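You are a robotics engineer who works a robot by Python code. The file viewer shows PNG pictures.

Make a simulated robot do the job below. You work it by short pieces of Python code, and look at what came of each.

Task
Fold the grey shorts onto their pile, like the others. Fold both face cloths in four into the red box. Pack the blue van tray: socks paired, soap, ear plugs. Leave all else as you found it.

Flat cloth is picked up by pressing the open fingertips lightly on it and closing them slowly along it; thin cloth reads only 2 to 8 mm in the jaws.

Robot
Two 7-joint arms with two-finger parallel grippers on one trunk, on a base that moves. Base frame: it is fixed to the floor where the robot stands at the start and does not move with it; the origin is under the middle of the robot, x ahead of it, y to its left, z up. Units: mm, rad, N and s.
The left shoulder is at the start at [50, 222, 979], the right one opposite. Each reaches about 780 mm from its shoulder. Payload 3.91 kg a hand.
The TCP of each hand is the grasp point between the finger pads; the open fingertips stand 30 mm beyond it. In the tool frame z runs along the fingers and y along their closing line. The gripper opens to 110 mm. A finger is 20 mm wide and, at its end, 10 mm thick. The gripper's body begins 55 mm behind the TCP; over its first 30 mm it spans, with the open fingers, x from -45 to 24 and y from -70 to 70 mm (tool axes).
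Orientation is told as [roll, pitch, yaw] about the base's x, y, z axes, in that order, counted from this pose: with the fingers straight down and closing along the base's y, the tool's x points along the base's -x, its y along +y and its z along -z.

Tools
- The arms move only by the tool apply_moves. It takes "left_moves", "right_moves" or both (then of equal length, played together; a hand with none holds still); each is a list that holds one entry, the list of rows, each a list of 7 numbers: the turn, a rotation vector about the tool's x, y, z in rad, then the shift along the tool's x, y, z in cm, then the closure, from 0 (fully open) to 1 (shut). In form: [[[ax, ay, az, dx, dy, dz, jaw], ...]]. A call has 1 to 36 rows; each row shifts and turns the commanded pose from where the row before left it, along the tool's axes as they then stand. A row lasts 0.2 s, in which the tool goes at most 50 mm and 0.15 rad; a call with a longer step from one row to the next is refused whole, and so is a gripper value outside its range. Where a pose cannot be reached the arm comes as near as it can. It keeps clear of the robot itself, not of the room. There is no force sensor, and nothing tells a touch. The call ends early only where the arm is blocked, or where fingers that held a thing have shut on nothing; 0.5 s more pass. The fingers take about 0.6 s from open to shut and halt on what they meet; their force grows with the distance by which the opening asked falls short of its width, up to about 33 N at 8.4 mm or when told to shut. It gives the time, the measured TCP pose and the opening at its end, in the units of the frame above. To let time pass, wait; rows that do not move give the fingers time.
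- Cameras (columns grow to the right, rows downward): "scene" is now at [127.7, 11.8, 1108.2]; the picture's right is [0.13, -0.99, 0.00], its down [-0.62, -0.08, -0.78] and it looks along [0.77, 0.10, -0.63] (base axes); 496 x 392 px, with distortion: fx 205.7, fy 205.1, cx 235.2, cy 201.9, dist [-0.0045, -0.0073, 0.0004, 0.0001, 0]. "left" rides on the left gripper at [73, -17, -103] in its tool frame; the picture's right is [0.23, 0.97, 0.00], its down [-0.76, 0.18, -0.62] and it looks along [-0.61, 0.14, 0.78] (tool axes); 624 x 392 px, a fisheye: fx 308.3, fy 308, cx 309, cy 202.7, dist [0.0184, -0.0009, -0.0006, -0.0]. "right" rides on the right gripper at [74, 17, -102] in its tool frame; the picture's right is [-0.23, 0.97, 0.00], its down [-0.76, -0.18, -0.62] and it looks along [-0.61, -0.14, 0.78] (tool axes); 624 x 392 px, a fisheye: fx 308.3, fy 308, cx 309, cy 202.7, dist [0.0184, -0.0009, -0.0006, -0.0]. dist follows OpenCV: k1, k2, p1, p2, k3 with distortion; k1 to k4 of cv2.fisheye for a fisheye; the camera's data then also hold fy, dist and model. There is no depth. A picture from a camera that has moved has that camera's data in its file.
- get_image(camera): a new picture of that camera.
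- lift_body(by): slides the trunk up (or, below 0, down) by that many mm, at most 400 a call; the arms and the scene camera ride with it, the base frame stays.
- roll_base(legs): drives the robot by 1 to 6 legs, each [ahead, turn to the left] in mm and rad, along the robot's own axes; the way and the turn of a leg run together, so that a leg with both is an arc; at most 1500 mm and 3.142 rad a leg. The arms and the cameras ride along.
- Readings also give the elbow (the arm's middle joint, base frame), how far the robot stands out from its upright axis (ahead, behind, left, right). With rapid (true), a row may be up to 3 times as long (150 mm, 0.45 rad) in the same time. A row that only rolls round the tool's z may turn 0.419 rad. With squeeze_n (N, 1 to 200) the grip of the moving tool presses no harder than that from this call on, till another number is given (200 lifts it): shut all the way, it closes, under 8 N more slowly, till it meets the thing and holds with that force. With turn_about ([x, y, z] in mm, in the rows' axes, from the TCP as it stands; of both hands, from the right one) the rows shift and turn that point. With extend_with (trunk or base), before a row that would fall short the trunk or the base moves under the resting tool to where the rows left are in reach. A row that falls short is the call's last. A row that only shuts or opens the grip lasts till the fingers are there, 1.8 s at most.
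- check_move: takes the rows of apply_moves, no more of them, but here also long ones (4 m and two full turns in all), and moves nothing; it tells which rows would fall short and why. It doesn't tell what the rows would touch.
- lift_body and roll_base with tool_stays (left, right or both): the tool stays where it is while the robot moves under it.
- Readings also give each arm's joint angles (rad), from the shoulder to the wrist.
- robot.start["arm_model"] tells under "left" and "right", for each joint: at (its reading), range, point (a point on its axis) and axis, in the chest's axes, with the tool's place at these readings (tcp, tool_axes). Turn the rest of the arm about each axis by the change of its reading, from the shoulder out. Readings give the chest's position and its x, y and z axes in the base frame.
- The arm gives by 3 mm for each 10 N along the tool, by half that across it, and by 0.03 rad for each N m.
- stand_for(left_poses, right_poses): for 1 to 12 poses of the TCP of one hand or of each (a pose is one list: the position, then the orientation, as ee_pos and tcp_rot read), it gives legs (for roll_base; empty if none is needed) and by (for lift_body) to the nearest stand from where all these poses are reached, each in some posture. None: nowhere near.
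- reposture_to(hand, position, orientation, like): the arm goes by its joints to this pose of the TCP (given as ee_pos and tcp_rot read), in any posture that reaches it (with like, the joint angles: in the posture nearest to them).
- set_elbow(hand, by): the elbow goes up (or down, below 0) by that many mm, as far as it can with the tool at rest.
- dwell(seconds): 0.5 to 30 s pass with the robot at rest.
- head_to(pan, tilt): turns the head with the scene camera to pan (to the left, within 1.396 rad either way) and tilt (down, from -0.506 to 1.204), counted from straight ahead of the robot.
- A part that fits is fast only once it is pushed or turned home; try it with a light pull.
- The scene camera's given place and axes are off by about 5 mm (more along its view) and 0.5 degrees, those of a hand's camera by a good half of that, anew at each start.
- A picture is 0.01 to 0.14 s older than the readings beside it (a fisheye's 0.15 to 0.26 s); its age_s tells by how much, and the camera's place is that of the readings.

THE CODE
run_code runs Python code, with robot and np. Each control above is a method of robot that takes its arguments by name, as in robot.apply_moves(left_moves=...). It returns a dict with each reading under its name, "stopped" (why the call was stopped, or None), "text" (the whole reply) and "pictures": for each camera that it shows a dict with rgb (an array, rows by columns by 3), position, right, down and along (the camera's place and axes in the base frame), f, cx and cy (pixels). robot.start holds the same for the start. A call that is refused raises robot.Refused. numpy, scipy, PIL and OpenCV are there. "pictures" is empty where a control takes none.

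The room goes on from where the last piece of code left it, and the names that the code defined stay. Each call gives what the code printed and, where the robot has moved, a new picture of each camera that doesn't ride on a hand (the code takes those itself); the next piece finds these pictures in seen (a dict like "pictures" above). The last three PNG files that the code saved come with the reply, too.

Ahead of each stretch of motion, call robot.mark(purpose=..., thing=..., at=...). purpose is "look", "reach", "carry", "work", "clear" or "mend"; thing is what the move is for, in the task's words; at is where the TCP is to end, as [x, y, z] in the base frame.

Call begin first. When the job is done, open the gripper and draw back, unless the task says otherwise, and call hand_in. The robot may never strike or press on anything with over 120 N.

Request:
begin()

```text
The code runs in /workdir/runs/start0.
time: 0.0
left_ee_pos: [360.8, 181.3, 1001.0]
left_tcp_rot: [0.005, -0.007, 0.004]
left_gripper_width: 110.1
left_joint angles: [2.416, 0.782, -1.878, 1.88, 2.21, -1.698, 1.049]
left_elbow: [204.0, 418.0, 1143.0]
right_ee_pos: [372.6, -154.5, 1034.1]
right_tcp_rot: [0.002, 0.002, 0.0]
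right_gripper_width: 110.1
right_joint angles: [2.496, 0.641, -1.937, 1.728, -0.831, 1.698, -2.145]
right_elbow: [206.0, -385.0, 1174.0]
trunk travel left (down, up): [-221.0, 262.0]
robot x, y, heading: [0.2, 2.0, -0.003]
stands out: [420.0, 290.0, 490.0, 460.0]
chest position: [-0.0, 0.0, 978.9]
chest axes: [[1.0, 0.0, 0.0], [0.0, 1.0, 0.0], [0.0, 0.0, 1.0]]
head pan, tilt: [0.134, 0.677]
at 0 s; pictures: scene
```

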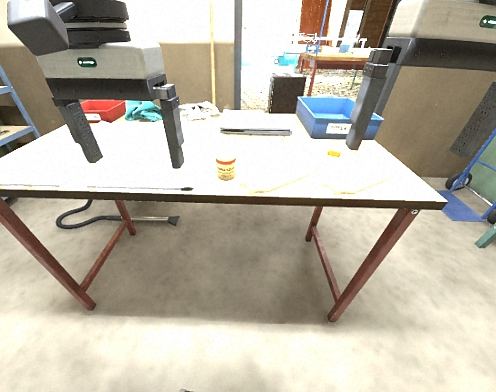

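```python
import numpy as np, cv2
from PIL import Image
print(robot.start.keys())
for k,v in robot.start.items():
    if k not in('pictures',): print(k, v)
def save(p,name,scale=2):
    im=Image.fromarray(p['rgb']); im=im.resize((im.width*scale,im.height*scale),Image.LANCZOS); im.save(name)
P={}
for c in ['scene','left','right']:
    r=robot.get_image(camera=c)
    p=r['pictures'][c]; P[c]=p
    print(c,{k:v for k,v in p.items() if k!='rgb'})
    save(p,c+'.png',3 if c=='scene' else 2)
```

```text
dict_keys(['stopped', 'text', 'time', 'left_ee_pos', 'left_tcp_rot', 'left_gripper_width', 'left_joint angles', 'left_elbow', 'right_ee_pos', 'right_tcp_rot', 'right_gripper_width', 'right_joint angles', 'right_elbow', 'trunk travel left (down, up)', 'robot x, y, heading', 'stands out', 'chest position', 'chest axes', 'head pan, tilt', 'pictures', 'arm_model'])
stopped None
text time: 0.0
left_ee_pos: [360.8, 181.3, 1001.0]
left_tcp_rot: [0.005, -0.007, 0.004]
left_gripper_width: 110.1
left_joint angles: [2.416, 0.782, -1.878, 1.88, 2.21, -1.698, 1.049]
left_elbow: [204.0, 418.0, 1143.0]
right_ee_pos: [372.6, -154.5, 1034.1]
right_tcp_rot: [0.002, 0.002, 0.0]
right_gripper_width: 110.1
right_joint angles: [2.496, 0.641, -1.937, 1.728, -0.831, 1.698, -2.145]
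right_elbow: [206.0, -385.0, 1174.0]
trunk travel left (down, up): [-221.0, 262.0]
robot x, y, heading: [0.2, 2.0, -0.003]
stands out: [420.0, 290.0, 490.0, 460.0]
chest position: [-0.0, 0.0, 978.9]
chest axes: [[1.0, 0.0, 0.0], [0.0, 1.0, 0.0], [0.0, 0.0, 1.0]]
head pan, tilt: [0.134, 0.677]
time 0.0
left_ee_pos [360.8, 181.3, 1001.0]
left_tcp_rot [0.005, -0.007, 0.004]
left_gripper_width 110.1
left_joint angles [2.416, 0.782, -1.878, 1.88, 2.21, -1.698, 1.049]
left_elbow [204.0, 418.0, 1143.0]
right_ee_pos [372.6, -154.5, 1034.1]
right_tcp_rot [0.002, 0.002, 0.0]
right_gripper_width 110.1
right_joint angles [2.496, 0.641, -1.937, 1.728, -0.831, 1.698, -2.145]
right_elbow [206.0, -385.0, 1174.0]
trunk travel left (down, up) [-221.0, 262.0]
robot x, y, heading [0.2, 2.0, -0.003]
stands out [420.0, 290.0, 490.0, 460.0]
chest position [-0.0, 0.0, 978.9]
chest axes [[1.0, 0.0, 0.0], [0.0, 1.0, 0.0], [0.0, 0.0, 1.0]]
head pan, tilt [0.134, 0.677]
arm_model {'left': {'at': [2.41571, 0.78173, -1.8778, 1.88024, 2.20906, -1.69838, 1.04859], 'range': [[-1.15192, 2.96706], [-0.40143, 2.56563], [-2.56563, 2.56563], [0.03491, 2.51327], [-2.86234, 2.86234], [-2.00713, 2.00713], [-3.00197, 3.00197]], 'point': [[50.0, 157.8, 0.0], [50.0, 222.2, 0.0], [92.1, 285.1, 47.4], [203.6, 418.4, 164.0], [262.5, 348.5, 187.5], [359.7, 180.3, 212.1], [360.0, 180.6, 157.1]], 'axis': [[0.0, -1.0, 0.0], [-0.7479, 0.0, 0.6638], [-0.4711, -0.7045, -0.5308], [0.5716, 0.2145, -0.792], [-0.4964, 0.8589, -0.1256], [-0.8653, -0.5012, -0.008], [-0.0062, -0.0054, 1.0]], 'slides': [False, False, False, False, False, False, False], 'tcp': [360.8, 181.3, 22.1], 'tool_axes': [[-1.0, -0.0028, -0.0062], [-0.0028, 1.0, 0.0054], [0.0062, 0.0054, -1.0]]}, 'right': {'at': [2.4953, 0.64036, -1.93679, 1.72718, -0.8299, 1.69803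, -2.14518], 'range': [[-1.15192, 2.96706], [-0.40143, 2.56563], [-2.56563, 2.56563], [0.03491, 2.51327], [-2.86234, 2.86234], [-2.00713, 2.00713], [-3.00197, 3.00197]], 'point': [[50.0, -157.8, 0.0], [50.0, -222.2, 0.0], [93.1, -275.6, 57.2], [206.1, -385.1, 195.1], [267.3, -317.8, 220.2], [372.8, -154.8, 245.2], [372.7, -154.7, 190.2]], 'axis': [[0.0, -1.0, 0.0], [0.7984, 0.0, -0.6022], [0.4828, -0.5975, 0.6402], [-0.6168, 0.2869, 0.733], [0.5389, 0.8327, 0.1275], [-0.8396, 0.5431, 0.0017], [-0.0011, 0.0015, -1.0]], 'slides': [False, False, False, False, False, False, False], 'tcp': [372.6, -154.5, 55.2], 'tool_axes': [[-1.0, -0.0002, 0.0011], [-0.0002, 1.0, 0.0015], [-0.0011, 0.0015, -1.0]]}}
scene {'position': array([ 127.7,   11.8, 1108.2]), 'right': array([ 0.1336, -0.991 ,  0.    ]), 'down': array([-0.6216, -0.0838, -0.7789]), 'along': array([ 0.7719,  0.104 , -0.6272]), 'f': 205.7, 'cx': 235.2, 'cy': 201.9, 'fy': 205.1, 'dist': array([-0.0045, -0.0073,  0.0004,  0.0001,  0.    ]), 'model': 'radial', 'age_s': 0.032}
left {'position': array([ 286.5,  162.9, 1104.4]), 'right': array([-0.2295,  0.9733,  0.0035]), 'down': array([0.7568, 0.1763, 0.6293]), 'along': array([ 0.6119,  0.1471, -0.7771]), 'f': 308.3, 'cx': 309.0, 'cy': 202.7, 'fy': 308.0, 'dist': array([ 0.0184, -0.0009, -0.0006, -0.    ]), 'model': 'fisheye', 'age_s': 0.251}
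right {'position': array([ 298.6, -138.5, 1136.7]), 'right': array([0.2276, 0.9738, 0.0012]), 'down': array([ 0.7618, -0.1788,  0.6226]), 'along': array([ 0.6065, -0.1408, -0.7825]), 'f': 308.3, 'cx': 309.0, 'cy': 202.7, 'fy': 308.0, 'dist': array([ 0.0184, -0.0009, -0.0006, -0.    ]), 'model': 'fisheye', 'age_s': 0.23}
at 0 s; pictures: scene.png, left.png, right.png
```

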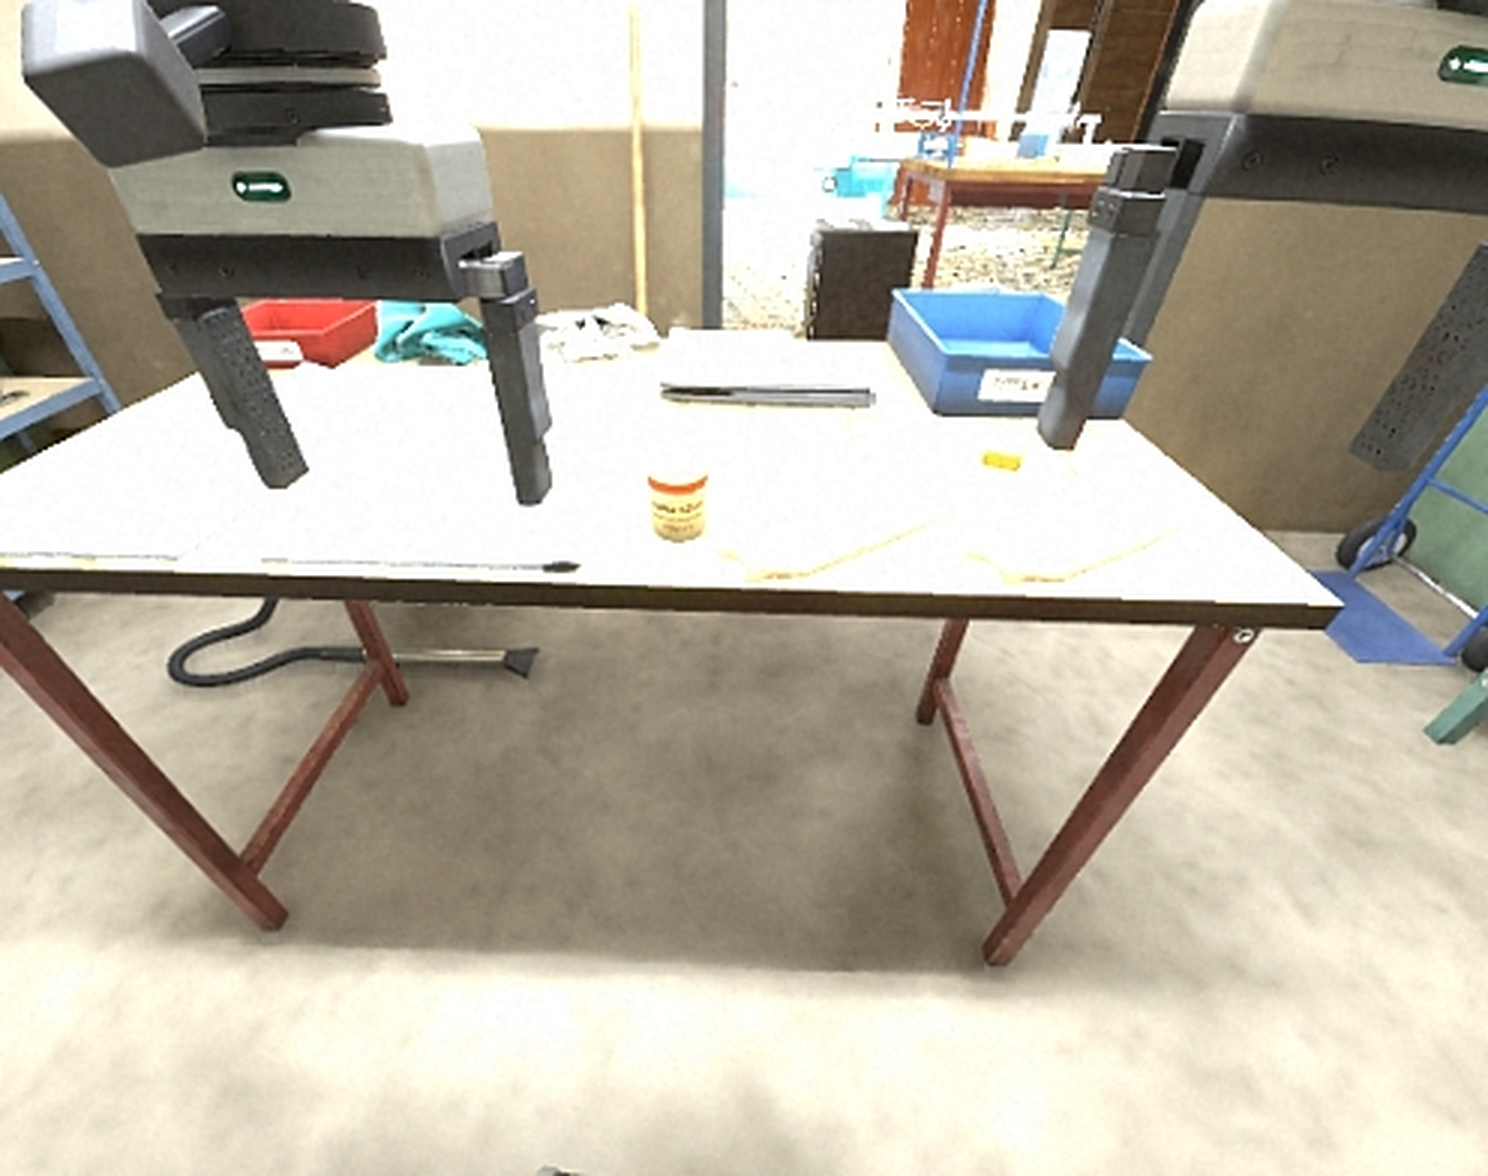

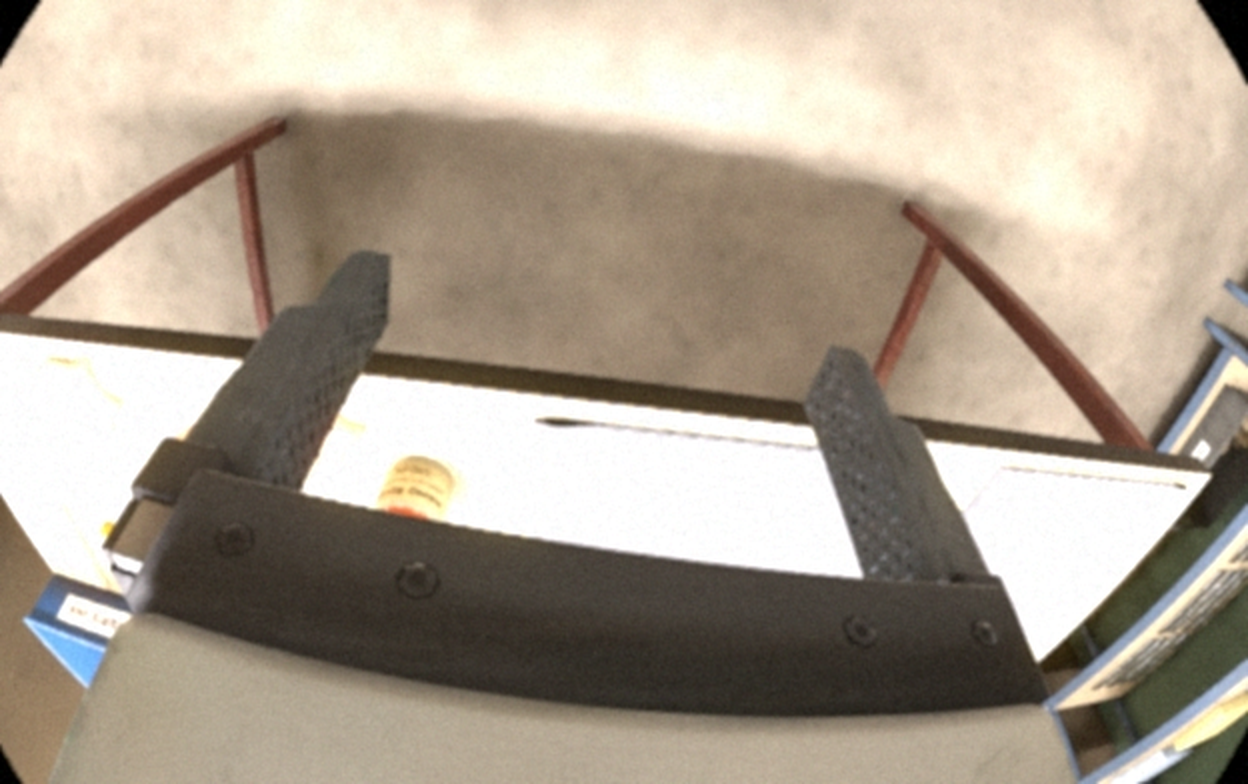

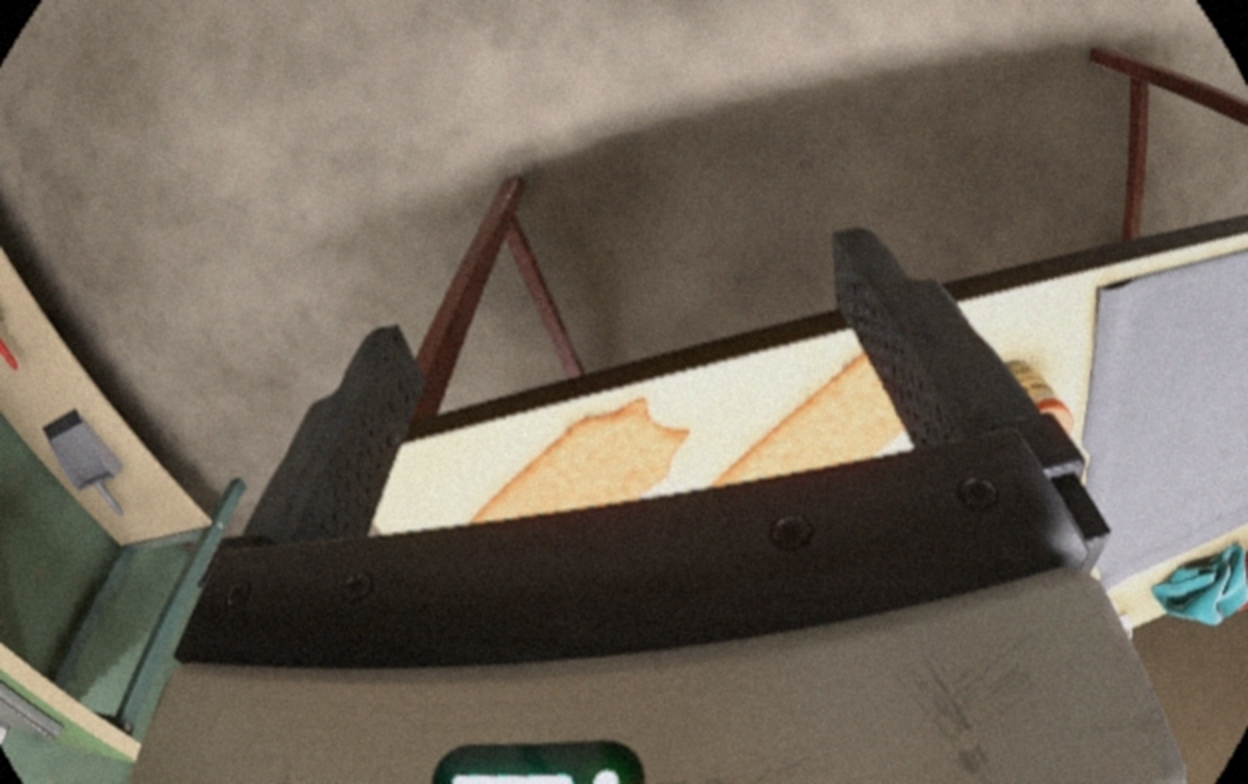

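```python
def ray(p,u,v):
    pts=np.array([[[u,v]]],dtype=np.float64)
    K=np.array([[p['f'],0,p['cx']],[0,p['fy'],p['cy']],[0,0,1.]])
    if p['model']=='fisheye':
        x=(u-p['cx'])/p['f']; y=(v-p['cy'])/p['fy']; td=np.hypot(x,y); th=td; k=p['dist']
        for i in range(20):
            th=td/(1+k[0]*th**2+k[1]*th**4+k[2]*th**6+k[3]*th**8)
        s=np.sin(th)/max(td,1e-9)
        d=x*s*p['right']+y*s*p['down']+np.cos(th)*p['along']
    else:
        x,y=cv2.undistortPoints(pts,K,np.array(p['dist']))[0,0]
        d=x*p['right']+y*p['down']+p['along']
    return d/np.linalg.norm(d)
def hit(p,u,v,z):
    d=ray(p,u,v); t=(z-p['position'][2])/d[2]; return p['position']+t*d
def proj(p,X):
    X=np.asarray(X,float); D=X-p['position']
    x=D@p['right']; y=D@p['down']; z=D@p['along']
    k=p['dist']
    if p['model']=='fisheye':
        r=np.hypot(x,y); th=np.arctan2(r,z); td=th*(1+k[0]*th**2+k[1]*th**4+k[2]*th**6+k[3]*th**8)
        s=td/np.maximum(r,1e-9); u=p['cx']+p['f']*x*s; v=p['cy']+p['fy']*y*s
    else:
        z=np.where(z<1,np.nan,z)
        x=x/z;y=y/z;r2=x*x+y*y; rad=1+k[0]*r2+k[1]*r2**2+k[4]*r2**3
        xd=x*rad+2*k[2]*x*y+k[3]*(r2+2*x*x); yd=y*rad+k[2]*(r2+2*y*y)+2*k[3]*x*y
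        u=p['cx']+p['f']*xd; v=p['cy']+p['fy']*yd
        u=np.where(r2>4,-100,u)
    return np.stack([u,v],-1)
def tri(obs):
    A=np.zeros((3,3));b=np.zeros(3)
    for p,u,v in obs:
        d=ray(p,u,v); M=np.eye(3)-np.outer(d,d); A+=M; b+=M@p['position']
    X=np.linalg.solve(A,b)
    return X,[np.round(proj(p,X)-[u,v],1) for p,u,v in obs]
def ortho(p,z,xr,yr,s=1.0,name=None,grid=100,gamma=1.0):
    # picture: up = +x, left = +y
    xs=np.arange(xr[1],xr[0],-1/s); ys=np.arange(yr[1],yr[0],-1/s)
    Y,X=np.meshgrid(ys,xs); W=np.stack([X,Y,np.full_like(X,z)],-1)
    uv=np.nan_to_num(proj(p,W),nan=-100).astype(np.float32)
    im=cv2.remap(p['rgb'],uv[...,0],uv[...,1],cv2.INTER_CUBIC)
    if gamma!=1: im=(255*(im/255.)**gamma).astype(np.uint8)
    im=np.ascontiguousarray(im)
    if grid:
        ov=im.copy()
        for x in np.arange(np.ceil(xr[0]/grid)*grid,xr[1],grid):
            r=int(round((xr[1]-x)*s)); cv2.line(ov,(0,r),(im.shape[1],r),(0,120,255),1)
        for y in np.arange(np.ceil(yr[0]/grid)*grid,yr[1],grid):
            c=int(round((yr[1]-y)*s)); cv2.line(ov,(c,0),(c,im.shape[0]),(0,120,255),1)
        im=cv2.addWeighted(ov,0.35,im,0.65,0)
        for x in np.arange(np.ceil(xr[0]/grid)*grid,xr[1],grid):
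            r=int(round((xr[1]-x)*s)); cv2.putText(im,str(int(x)),(2,r-2),0,0.4,(255,0,0),1)
        for y in np.arange(np.ceil(yr[0]/grid)*grid,yr[1],grid):
            c=int(round((yr[1]-y)*s)); cv2.putText(im,str(int(y)),(c+2,12),0,0.4,(255,0,0),1)
    if name: Image.fromarray(im).save(name)
    return im
S=P['scene']
print('feet',hit(S,272/3,925/3,0),hit(S,995/3,960/3,0),hit(S,398/3,703/3,0),hit(S,926/3,721/3,0))
print('front right corner',tri([(S,1342/3,604/3),(P['right'],400/2,441/2)]))
print('black mark',tri([(S,580/3,567/3),(P['left'],537/2,421/2),(P['right'],1100/2,288/2)]))
print('sock',tri([(S,968/3,556/3),(P['right'],688/2,432/2)]))
```

```text
feet [505.36049422 828.20839479   0.        ] [ 616.79625229 -411.03379258    0.        ] [1023.68391423  876.51227189    0.        ] [1135.45252505 -369.27534174    0.        ]
front right corner (array([ 483.05529483, -326.55978374,  876.04159154]), [array([-9.8, -5.5]), array([-12.1,  -7.7])])
black mark (array([533.72004946, 171.60080557, 809.38146904]), [array([ 0.5, -0.2]), array([ 0.9, -5.4]), array([1.6, 4. ])])
sock (array([ 587.41850431, -153.00255586,  811.34045578]), [array([0.7, 0.7]), array([1.4, 0.9])])
at 0 s; pictures: none, as the robot has not moved
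```

```python
a=ortho(P['scene'],810,(400,1400),(-700,1100),0.8,'o1.png',gamma=3)
b=ortho(P['right'],810,(400,1400),(-700,1100),0.8,'o2.png')
c=ortho(P['left'],810,(400,1400),(-700,1100),0.8,'o3.png',gamma=2)
print(P['scene']['rgb'][150:190:5,100:300:25])
```

```text
[[[197 198 197]
  [255 255 255]
  [255 254 253]
  [ 80  78  69]
  [254 254 255]
  [255 255 255]
  [255 255 255]
  [255 255 255]]

 [[ 97  95  88]
  [255 255 255]
  [254 254 255]
  [ 80  79  70]
  [253 255 254]
  [255 255 252]
  [255 255 255]
  [255 254 255]]

 [[255 255 255]
  [255 255 255]
  [253 253 253]
  [ 80  81  70]
  [255 255 255]
  [255 252 235]
  [254 252 252]
  [254 255 252]]

 [[255 255 255]
  [255 255 255]
  [255 255 255]
  [ 82  83  74]
  [255 255 255]
  [255 225 164]
  [253 253 254]
  [255 255 255]]

 [[250 250 254]
  [254 254 252]
  [255 255 255]
  [255 255 255]
  [255 255 255]
  [250 227 152]
  [252 253 255]
  [254 254 252]]

 [[255 255 255]
  [255 255 255]
  [255 255 255]
  [255 254 255]
  [254 253 252]
  [243 210 137]
  [255 255 255]
  [255 255 255]]

 [[255 255 255]
  [255 255 255]
  [253 252 253]
  [255 255 255]
  [255 255 254]
  [178 163 127]
  [254 254 253]
  [255 253 254]]

 [[255 255 255]
  [255 255 255]
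  [254 255 255]
  [255 255 255]
  [253 254 255]
  [255 255 254]
  [254 254 254]
  [255 254 252]]]
at 0 s; pictures: o1.png, o2.png, o3.png
```

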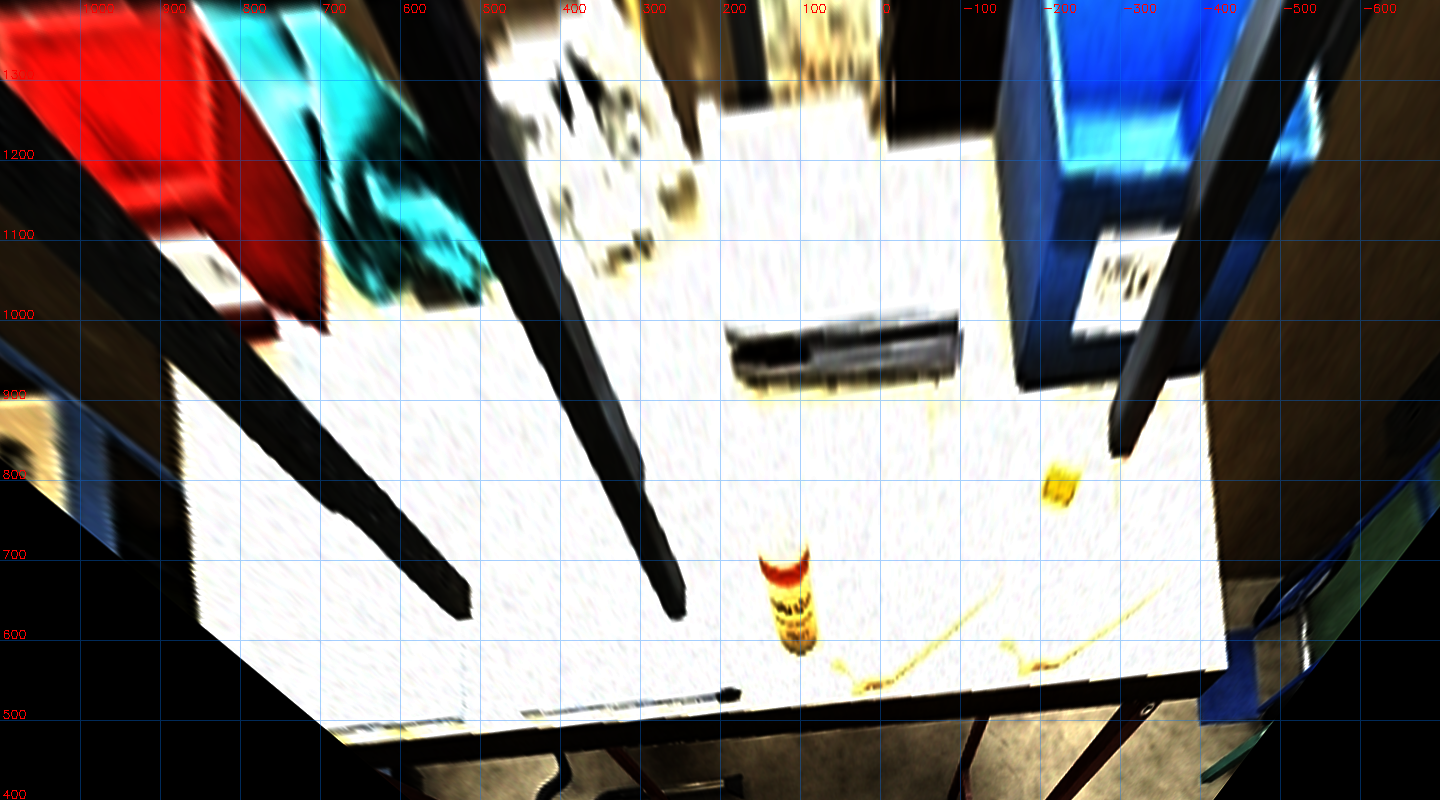

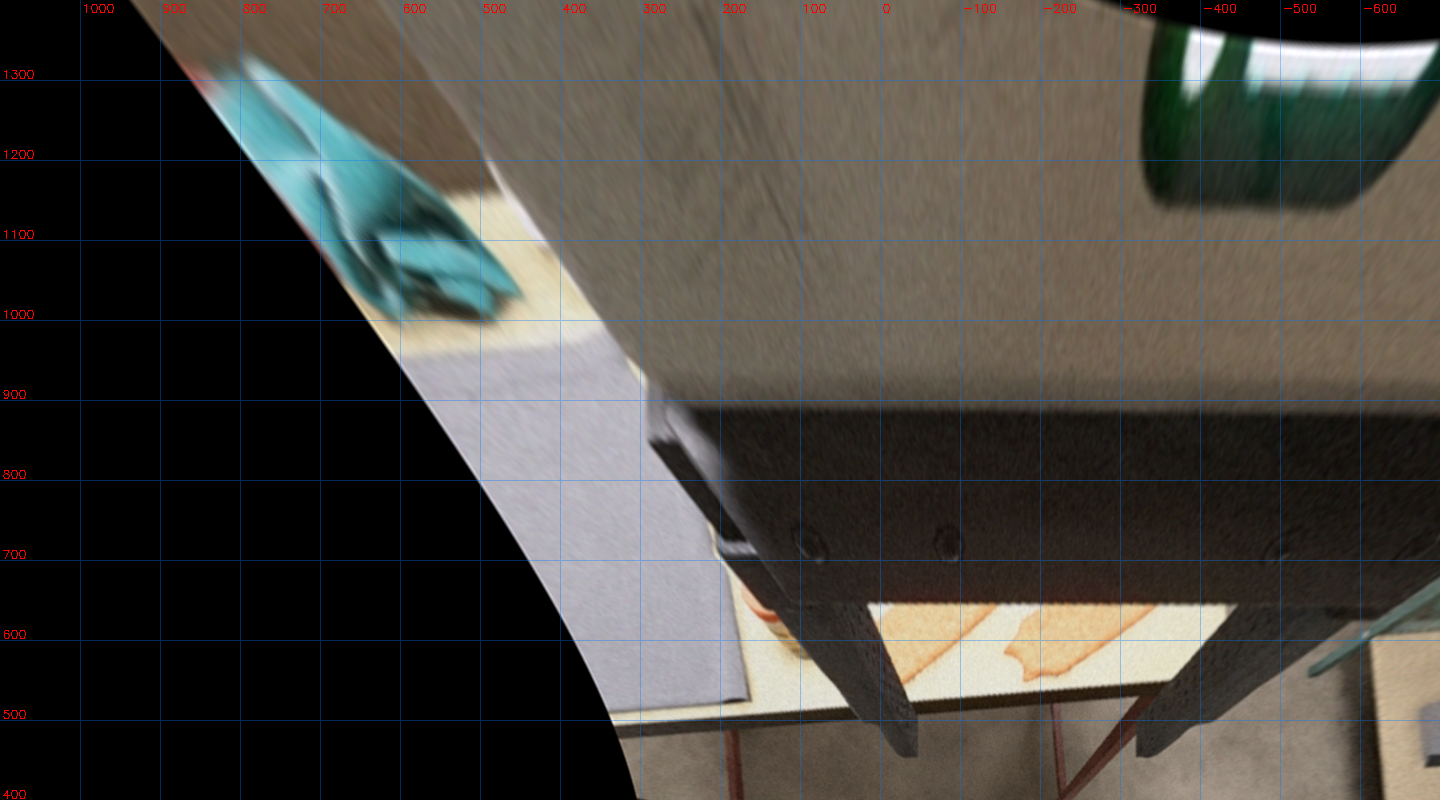

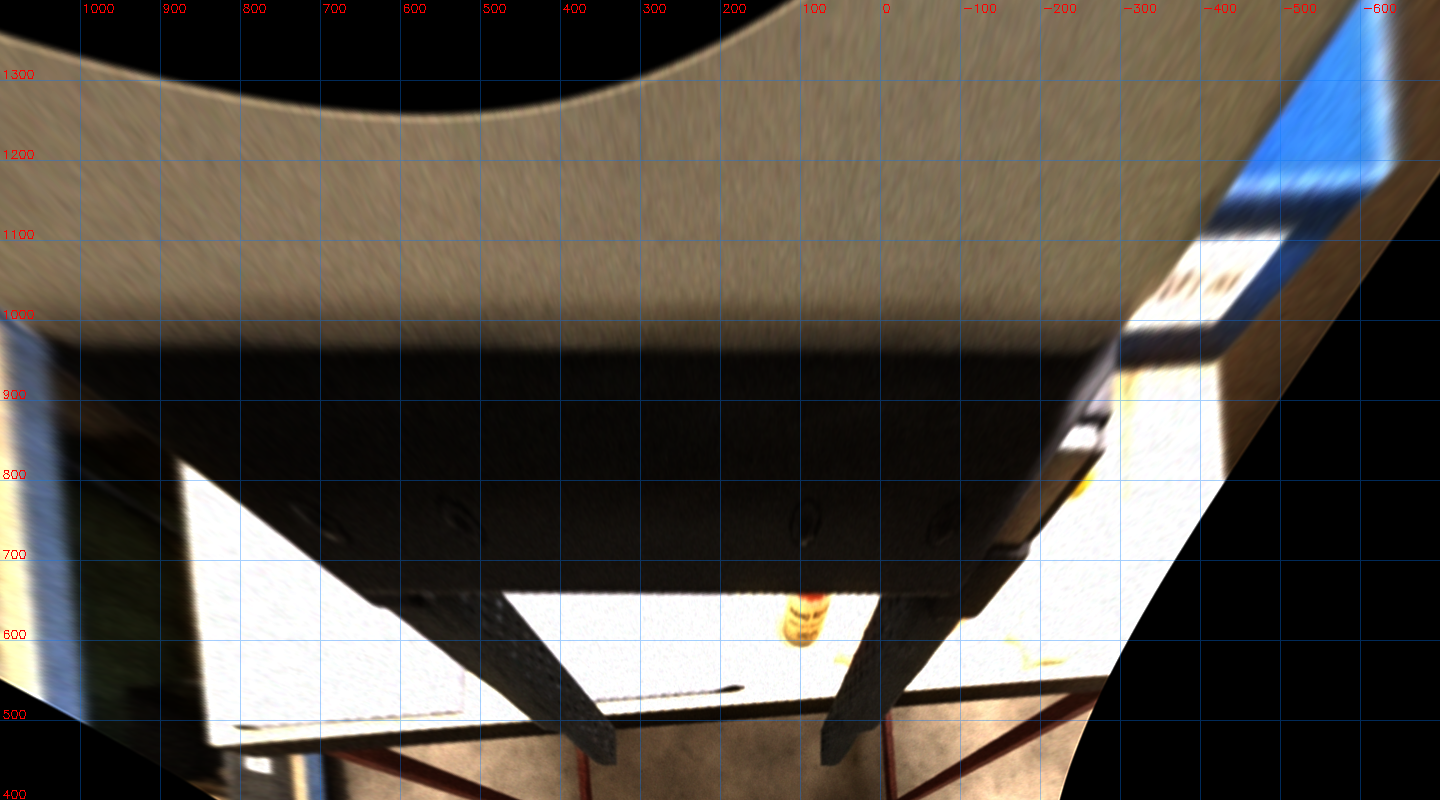

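```python
robot.mark(purpose="look",thing="the table with the shorts, face cloths and socks",at=[372,-154,1284])
r=robot.lift_body(by=250); print(r['text'])
r=robot.head_to(pan=0.2,tilt=0.75); print(r['text'])
for c in ['scene','left','right']:
    p=robot.get_image(camera=c)['pictures'][c]; P[c]=p
    save(p,c+'.png',3 if c=='scene' else 2)
P1=dict(P)
```

```text
time: 3.6
left_ee_pos: [360.9, 181.4, 1250.1]
left_tcp_rot: [0.005, -0.005, 0.003]
left_gripper_width: 110.1
left_joint angles: [2.414, 0.782, -1.876, 1.881, 2.208, -1.698, 1.049]
left_elbow: [204.0, 419.0, 1392.0]
right_ee_pos: [372.5, -154.6, 1283.6]
right_tcp_rot: [0.002, 0.002, 0.0]
right_gripper_width: 110.1
right_joint angles: [2.498, 0.641, -1.939, 1.728, -0.829, 1.696, -2.147]
right_elbow: [206.0, -385.0, 1424.0]
trunk travel left (down, up): [-471.0, 12.0]
robot x, y, heading: [0.2, 2.0, -0.003]
stands out: [420.0, 290.0, 490.0, 460.0]
chest position: [0.1, -0.0, 1228.4]
chest axes: [[1.0, 0.0, 0.0], [0.0, 1.0, 0.0], [0.0, 0.0, 1.0]]
head pan, tilt: [0.134, 0.677]
time: 4.7
left_ee_pos: [360.8, 181.2, 1250.7]
left_tcp_rot: [0.005, -0.007, 0.004]
left_gripper_width: 110.1
left_joint angles: [2.416, 0.782, -1.876, 1.88, 2.208, -1.698, 1.049]
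left_elbow: [204.0, 418.0, 1392.0]
right_ee_pos: [372.4, -154.5, 1284.0]
right_tcp_rot: [0.002, 0.002, 0.0]
right_gripper_width: 110.1
right_joint angles: [2.498, 0.641, -1.939, 1.726, -0.829, 1.698, -2.147]
right_elbow: [206.0, -385.0, 1424.0]
trunk travel left (down, up): [-471.0, 12.0]
robot x, y, heading: [0.2, 2.0, -0.003]
stands out: [420.0, 290.0, 490.0, 450.0]
chest position: [0.0, -0.0, 1228.5]
chest axes: [[1.0, 0.0, 0.0], [0.0, 1.0, 0.0], [0.0, 0.0, 1.0]]
head pan, tilt: [0.202, 0.752]
at 5 s; pictures: scene, scene.png, left.png, right.png
```

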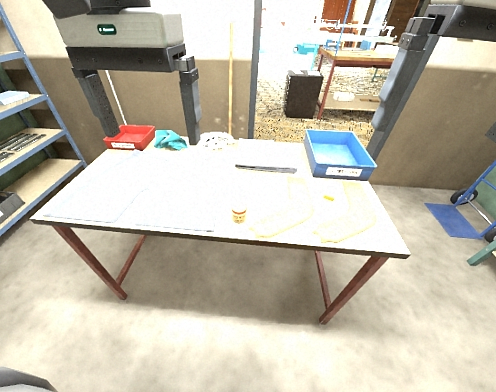

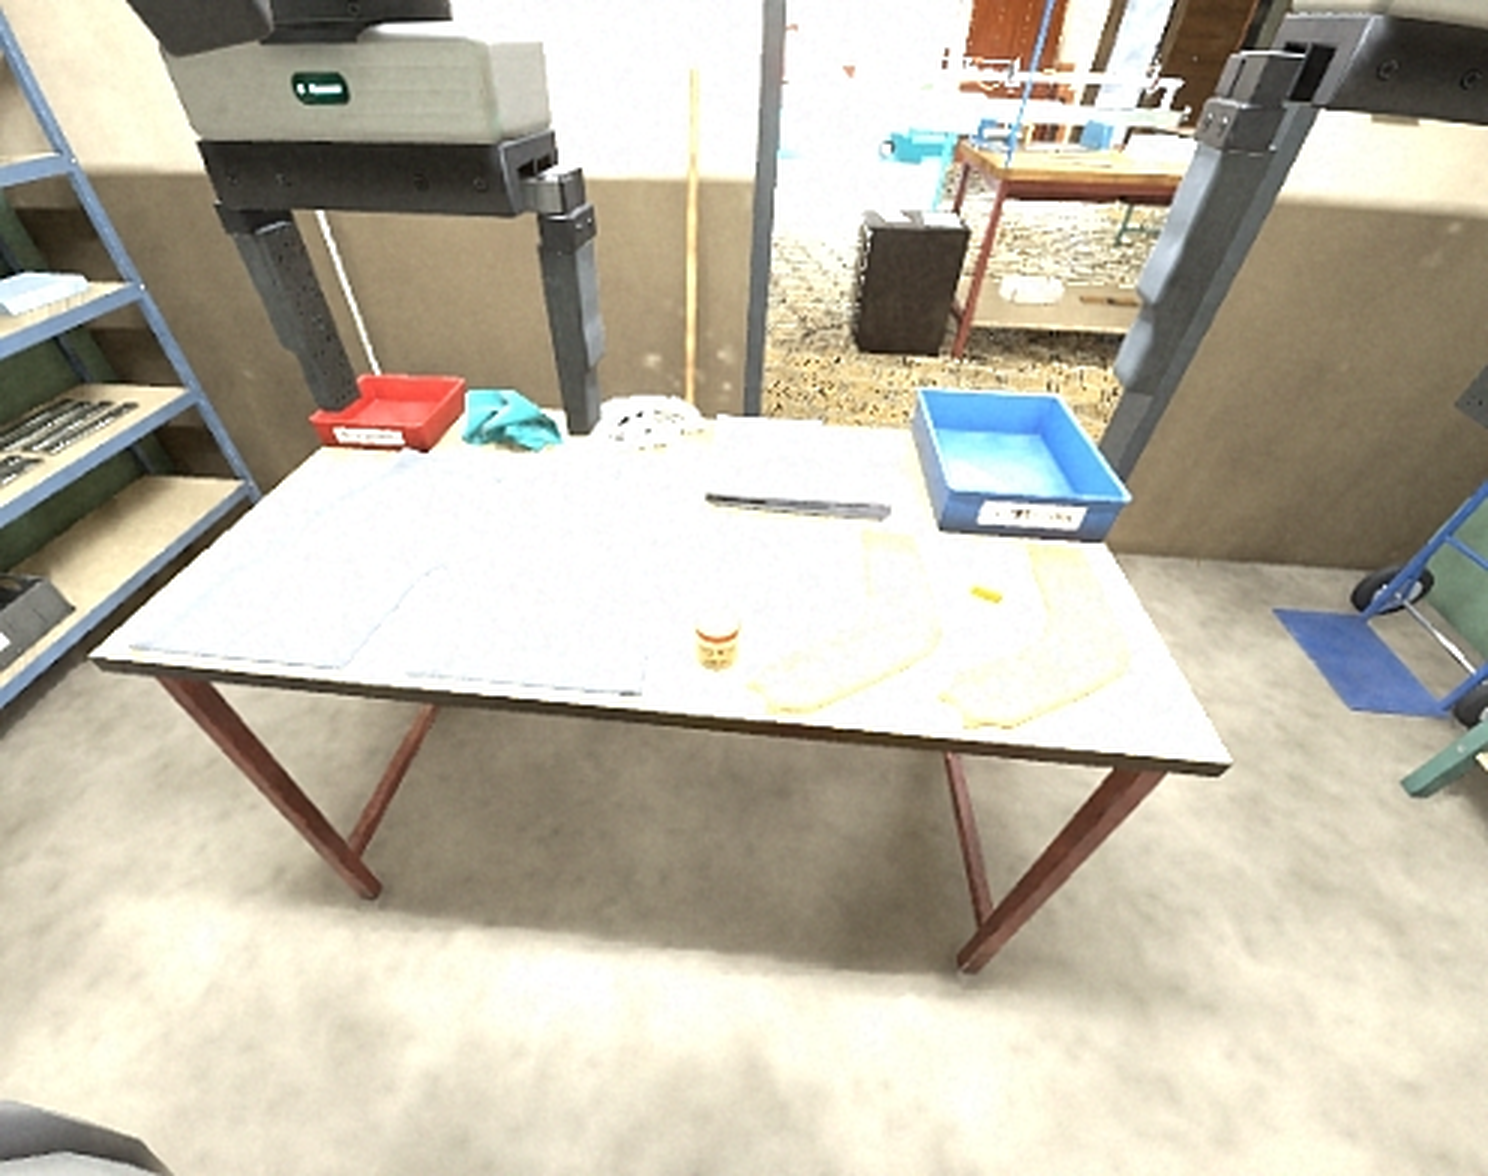

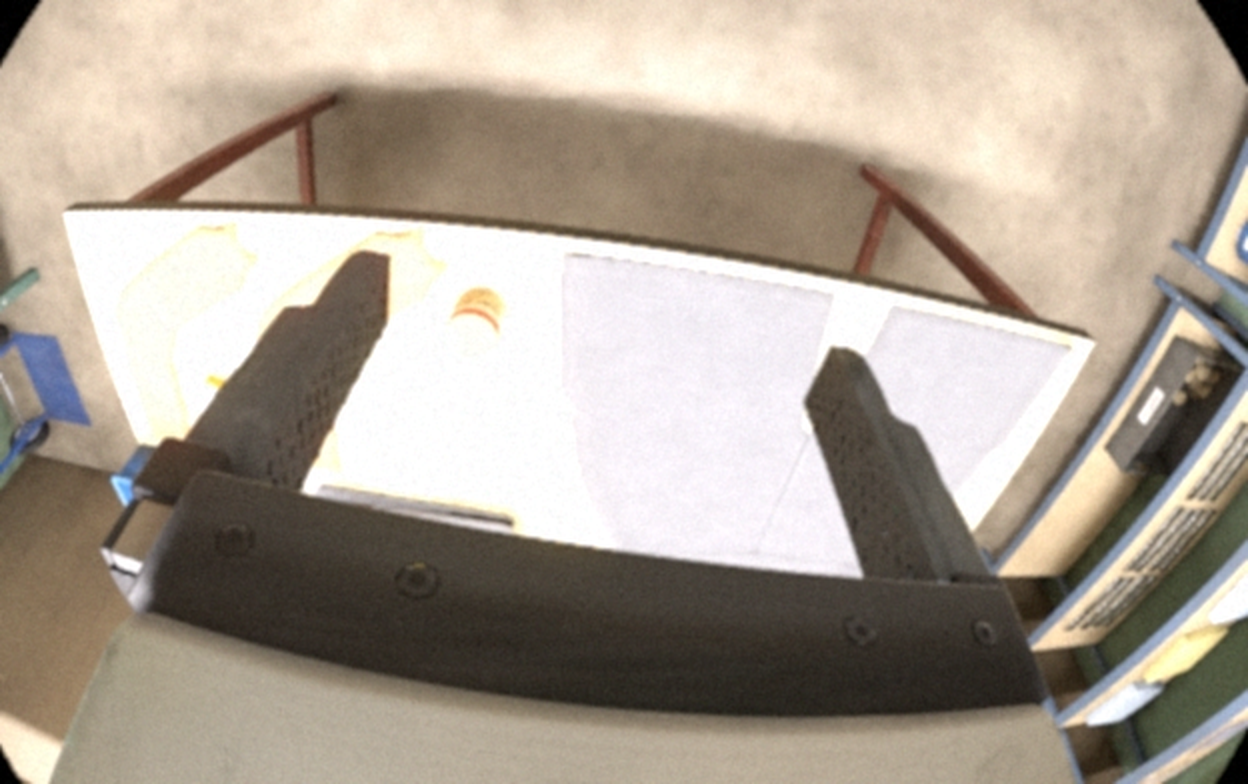

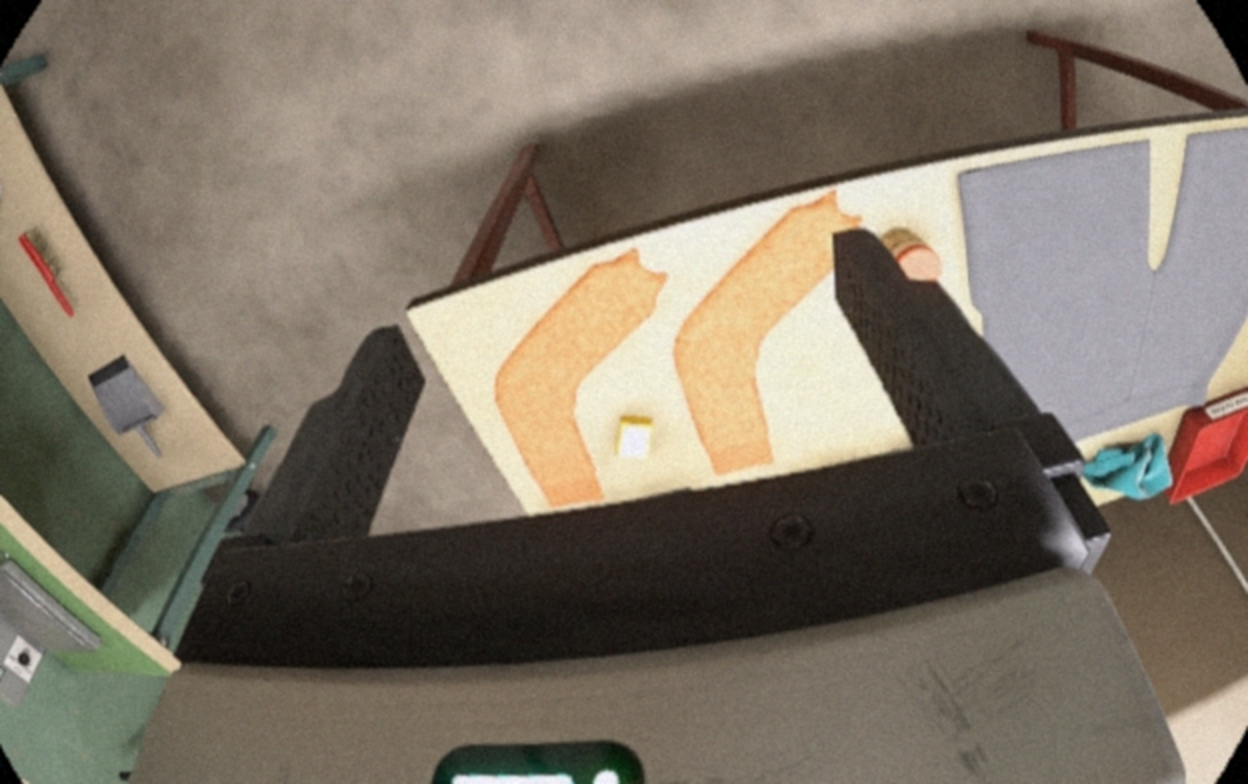

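```python
def grab(c,n=1):
    ps=[robot.get_image(camera=c)['pictures'][c] for i in range(n)]
    p=dict(ps[-1]); p['rgb']=np.clip(np.mean([q['rgb'].astype(float) for q in ps],0)+.5,0,255).astype(np.uint8)
    if n>1: p['sd']=np.std([q['rgb'].astype(float) for q in ps],0).mean()
    return p
for c in ['scene','left','right']:
    P[c]=grab(c,6); print(c,P[c]['sd'])
P1=dict(P)
S=P['scene']
print('FR corner',tri([(S,1231/3,763/3),(P['right'],406/2,311/2),(P['left'],63/2,212/2)]))
print('FL corner',tri([(S,88/3,656/3),(P['left'],1095/2,341/2)]))
print('hem corner',tri([(S,642/3,693/3),(P['right'],959/2,174/2),(P['left'],567/2,254/2)]))
print('sock tip',tri([(S,940/3,699/3),(P['right'],668/2,275/2),(P['left'],257/2,258/2)]))
ortho(P['scene'],810,(400,1400),(-500,1000),1,'o1.png',gamma=4)
ortho(P['right'],810,(400,1400),(-500,1000),1,'o2.png')
ortho(P['left'],810,(400,1400),(-500,1000),1,'o3.png',gamma=3);
```

```text
scene 1.6191579946320982
left 7.4653990803212436
right 5.861817753302309
FR corner (array([ 567.970033  , -438.85127149,  811.16895956]), [array([1.1, 0.1]), array([1.8, 2.6]), array([ 0.4, -2.7])])
FL corner (array([484.69357031, 898.01461799, 767.19768857]), [array([1.5, 0. ]), array([ 1.4, -0.1])])
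hem corner (array([534.86140546, 173.50311637, 811.53982956]), [array([-0.1,  0.2]), array([1.2, 3.4]), array([-0. , -3.5])])
sock tip (array([ 595.83466531, -151.84701052,  810.57940229]), [array([ 0.2, -0.3]), array([0.9, 3. ]), array([ 0.5, -3.6])])
at 5 s; pictures: o1.png, o2.png, o3.png
```

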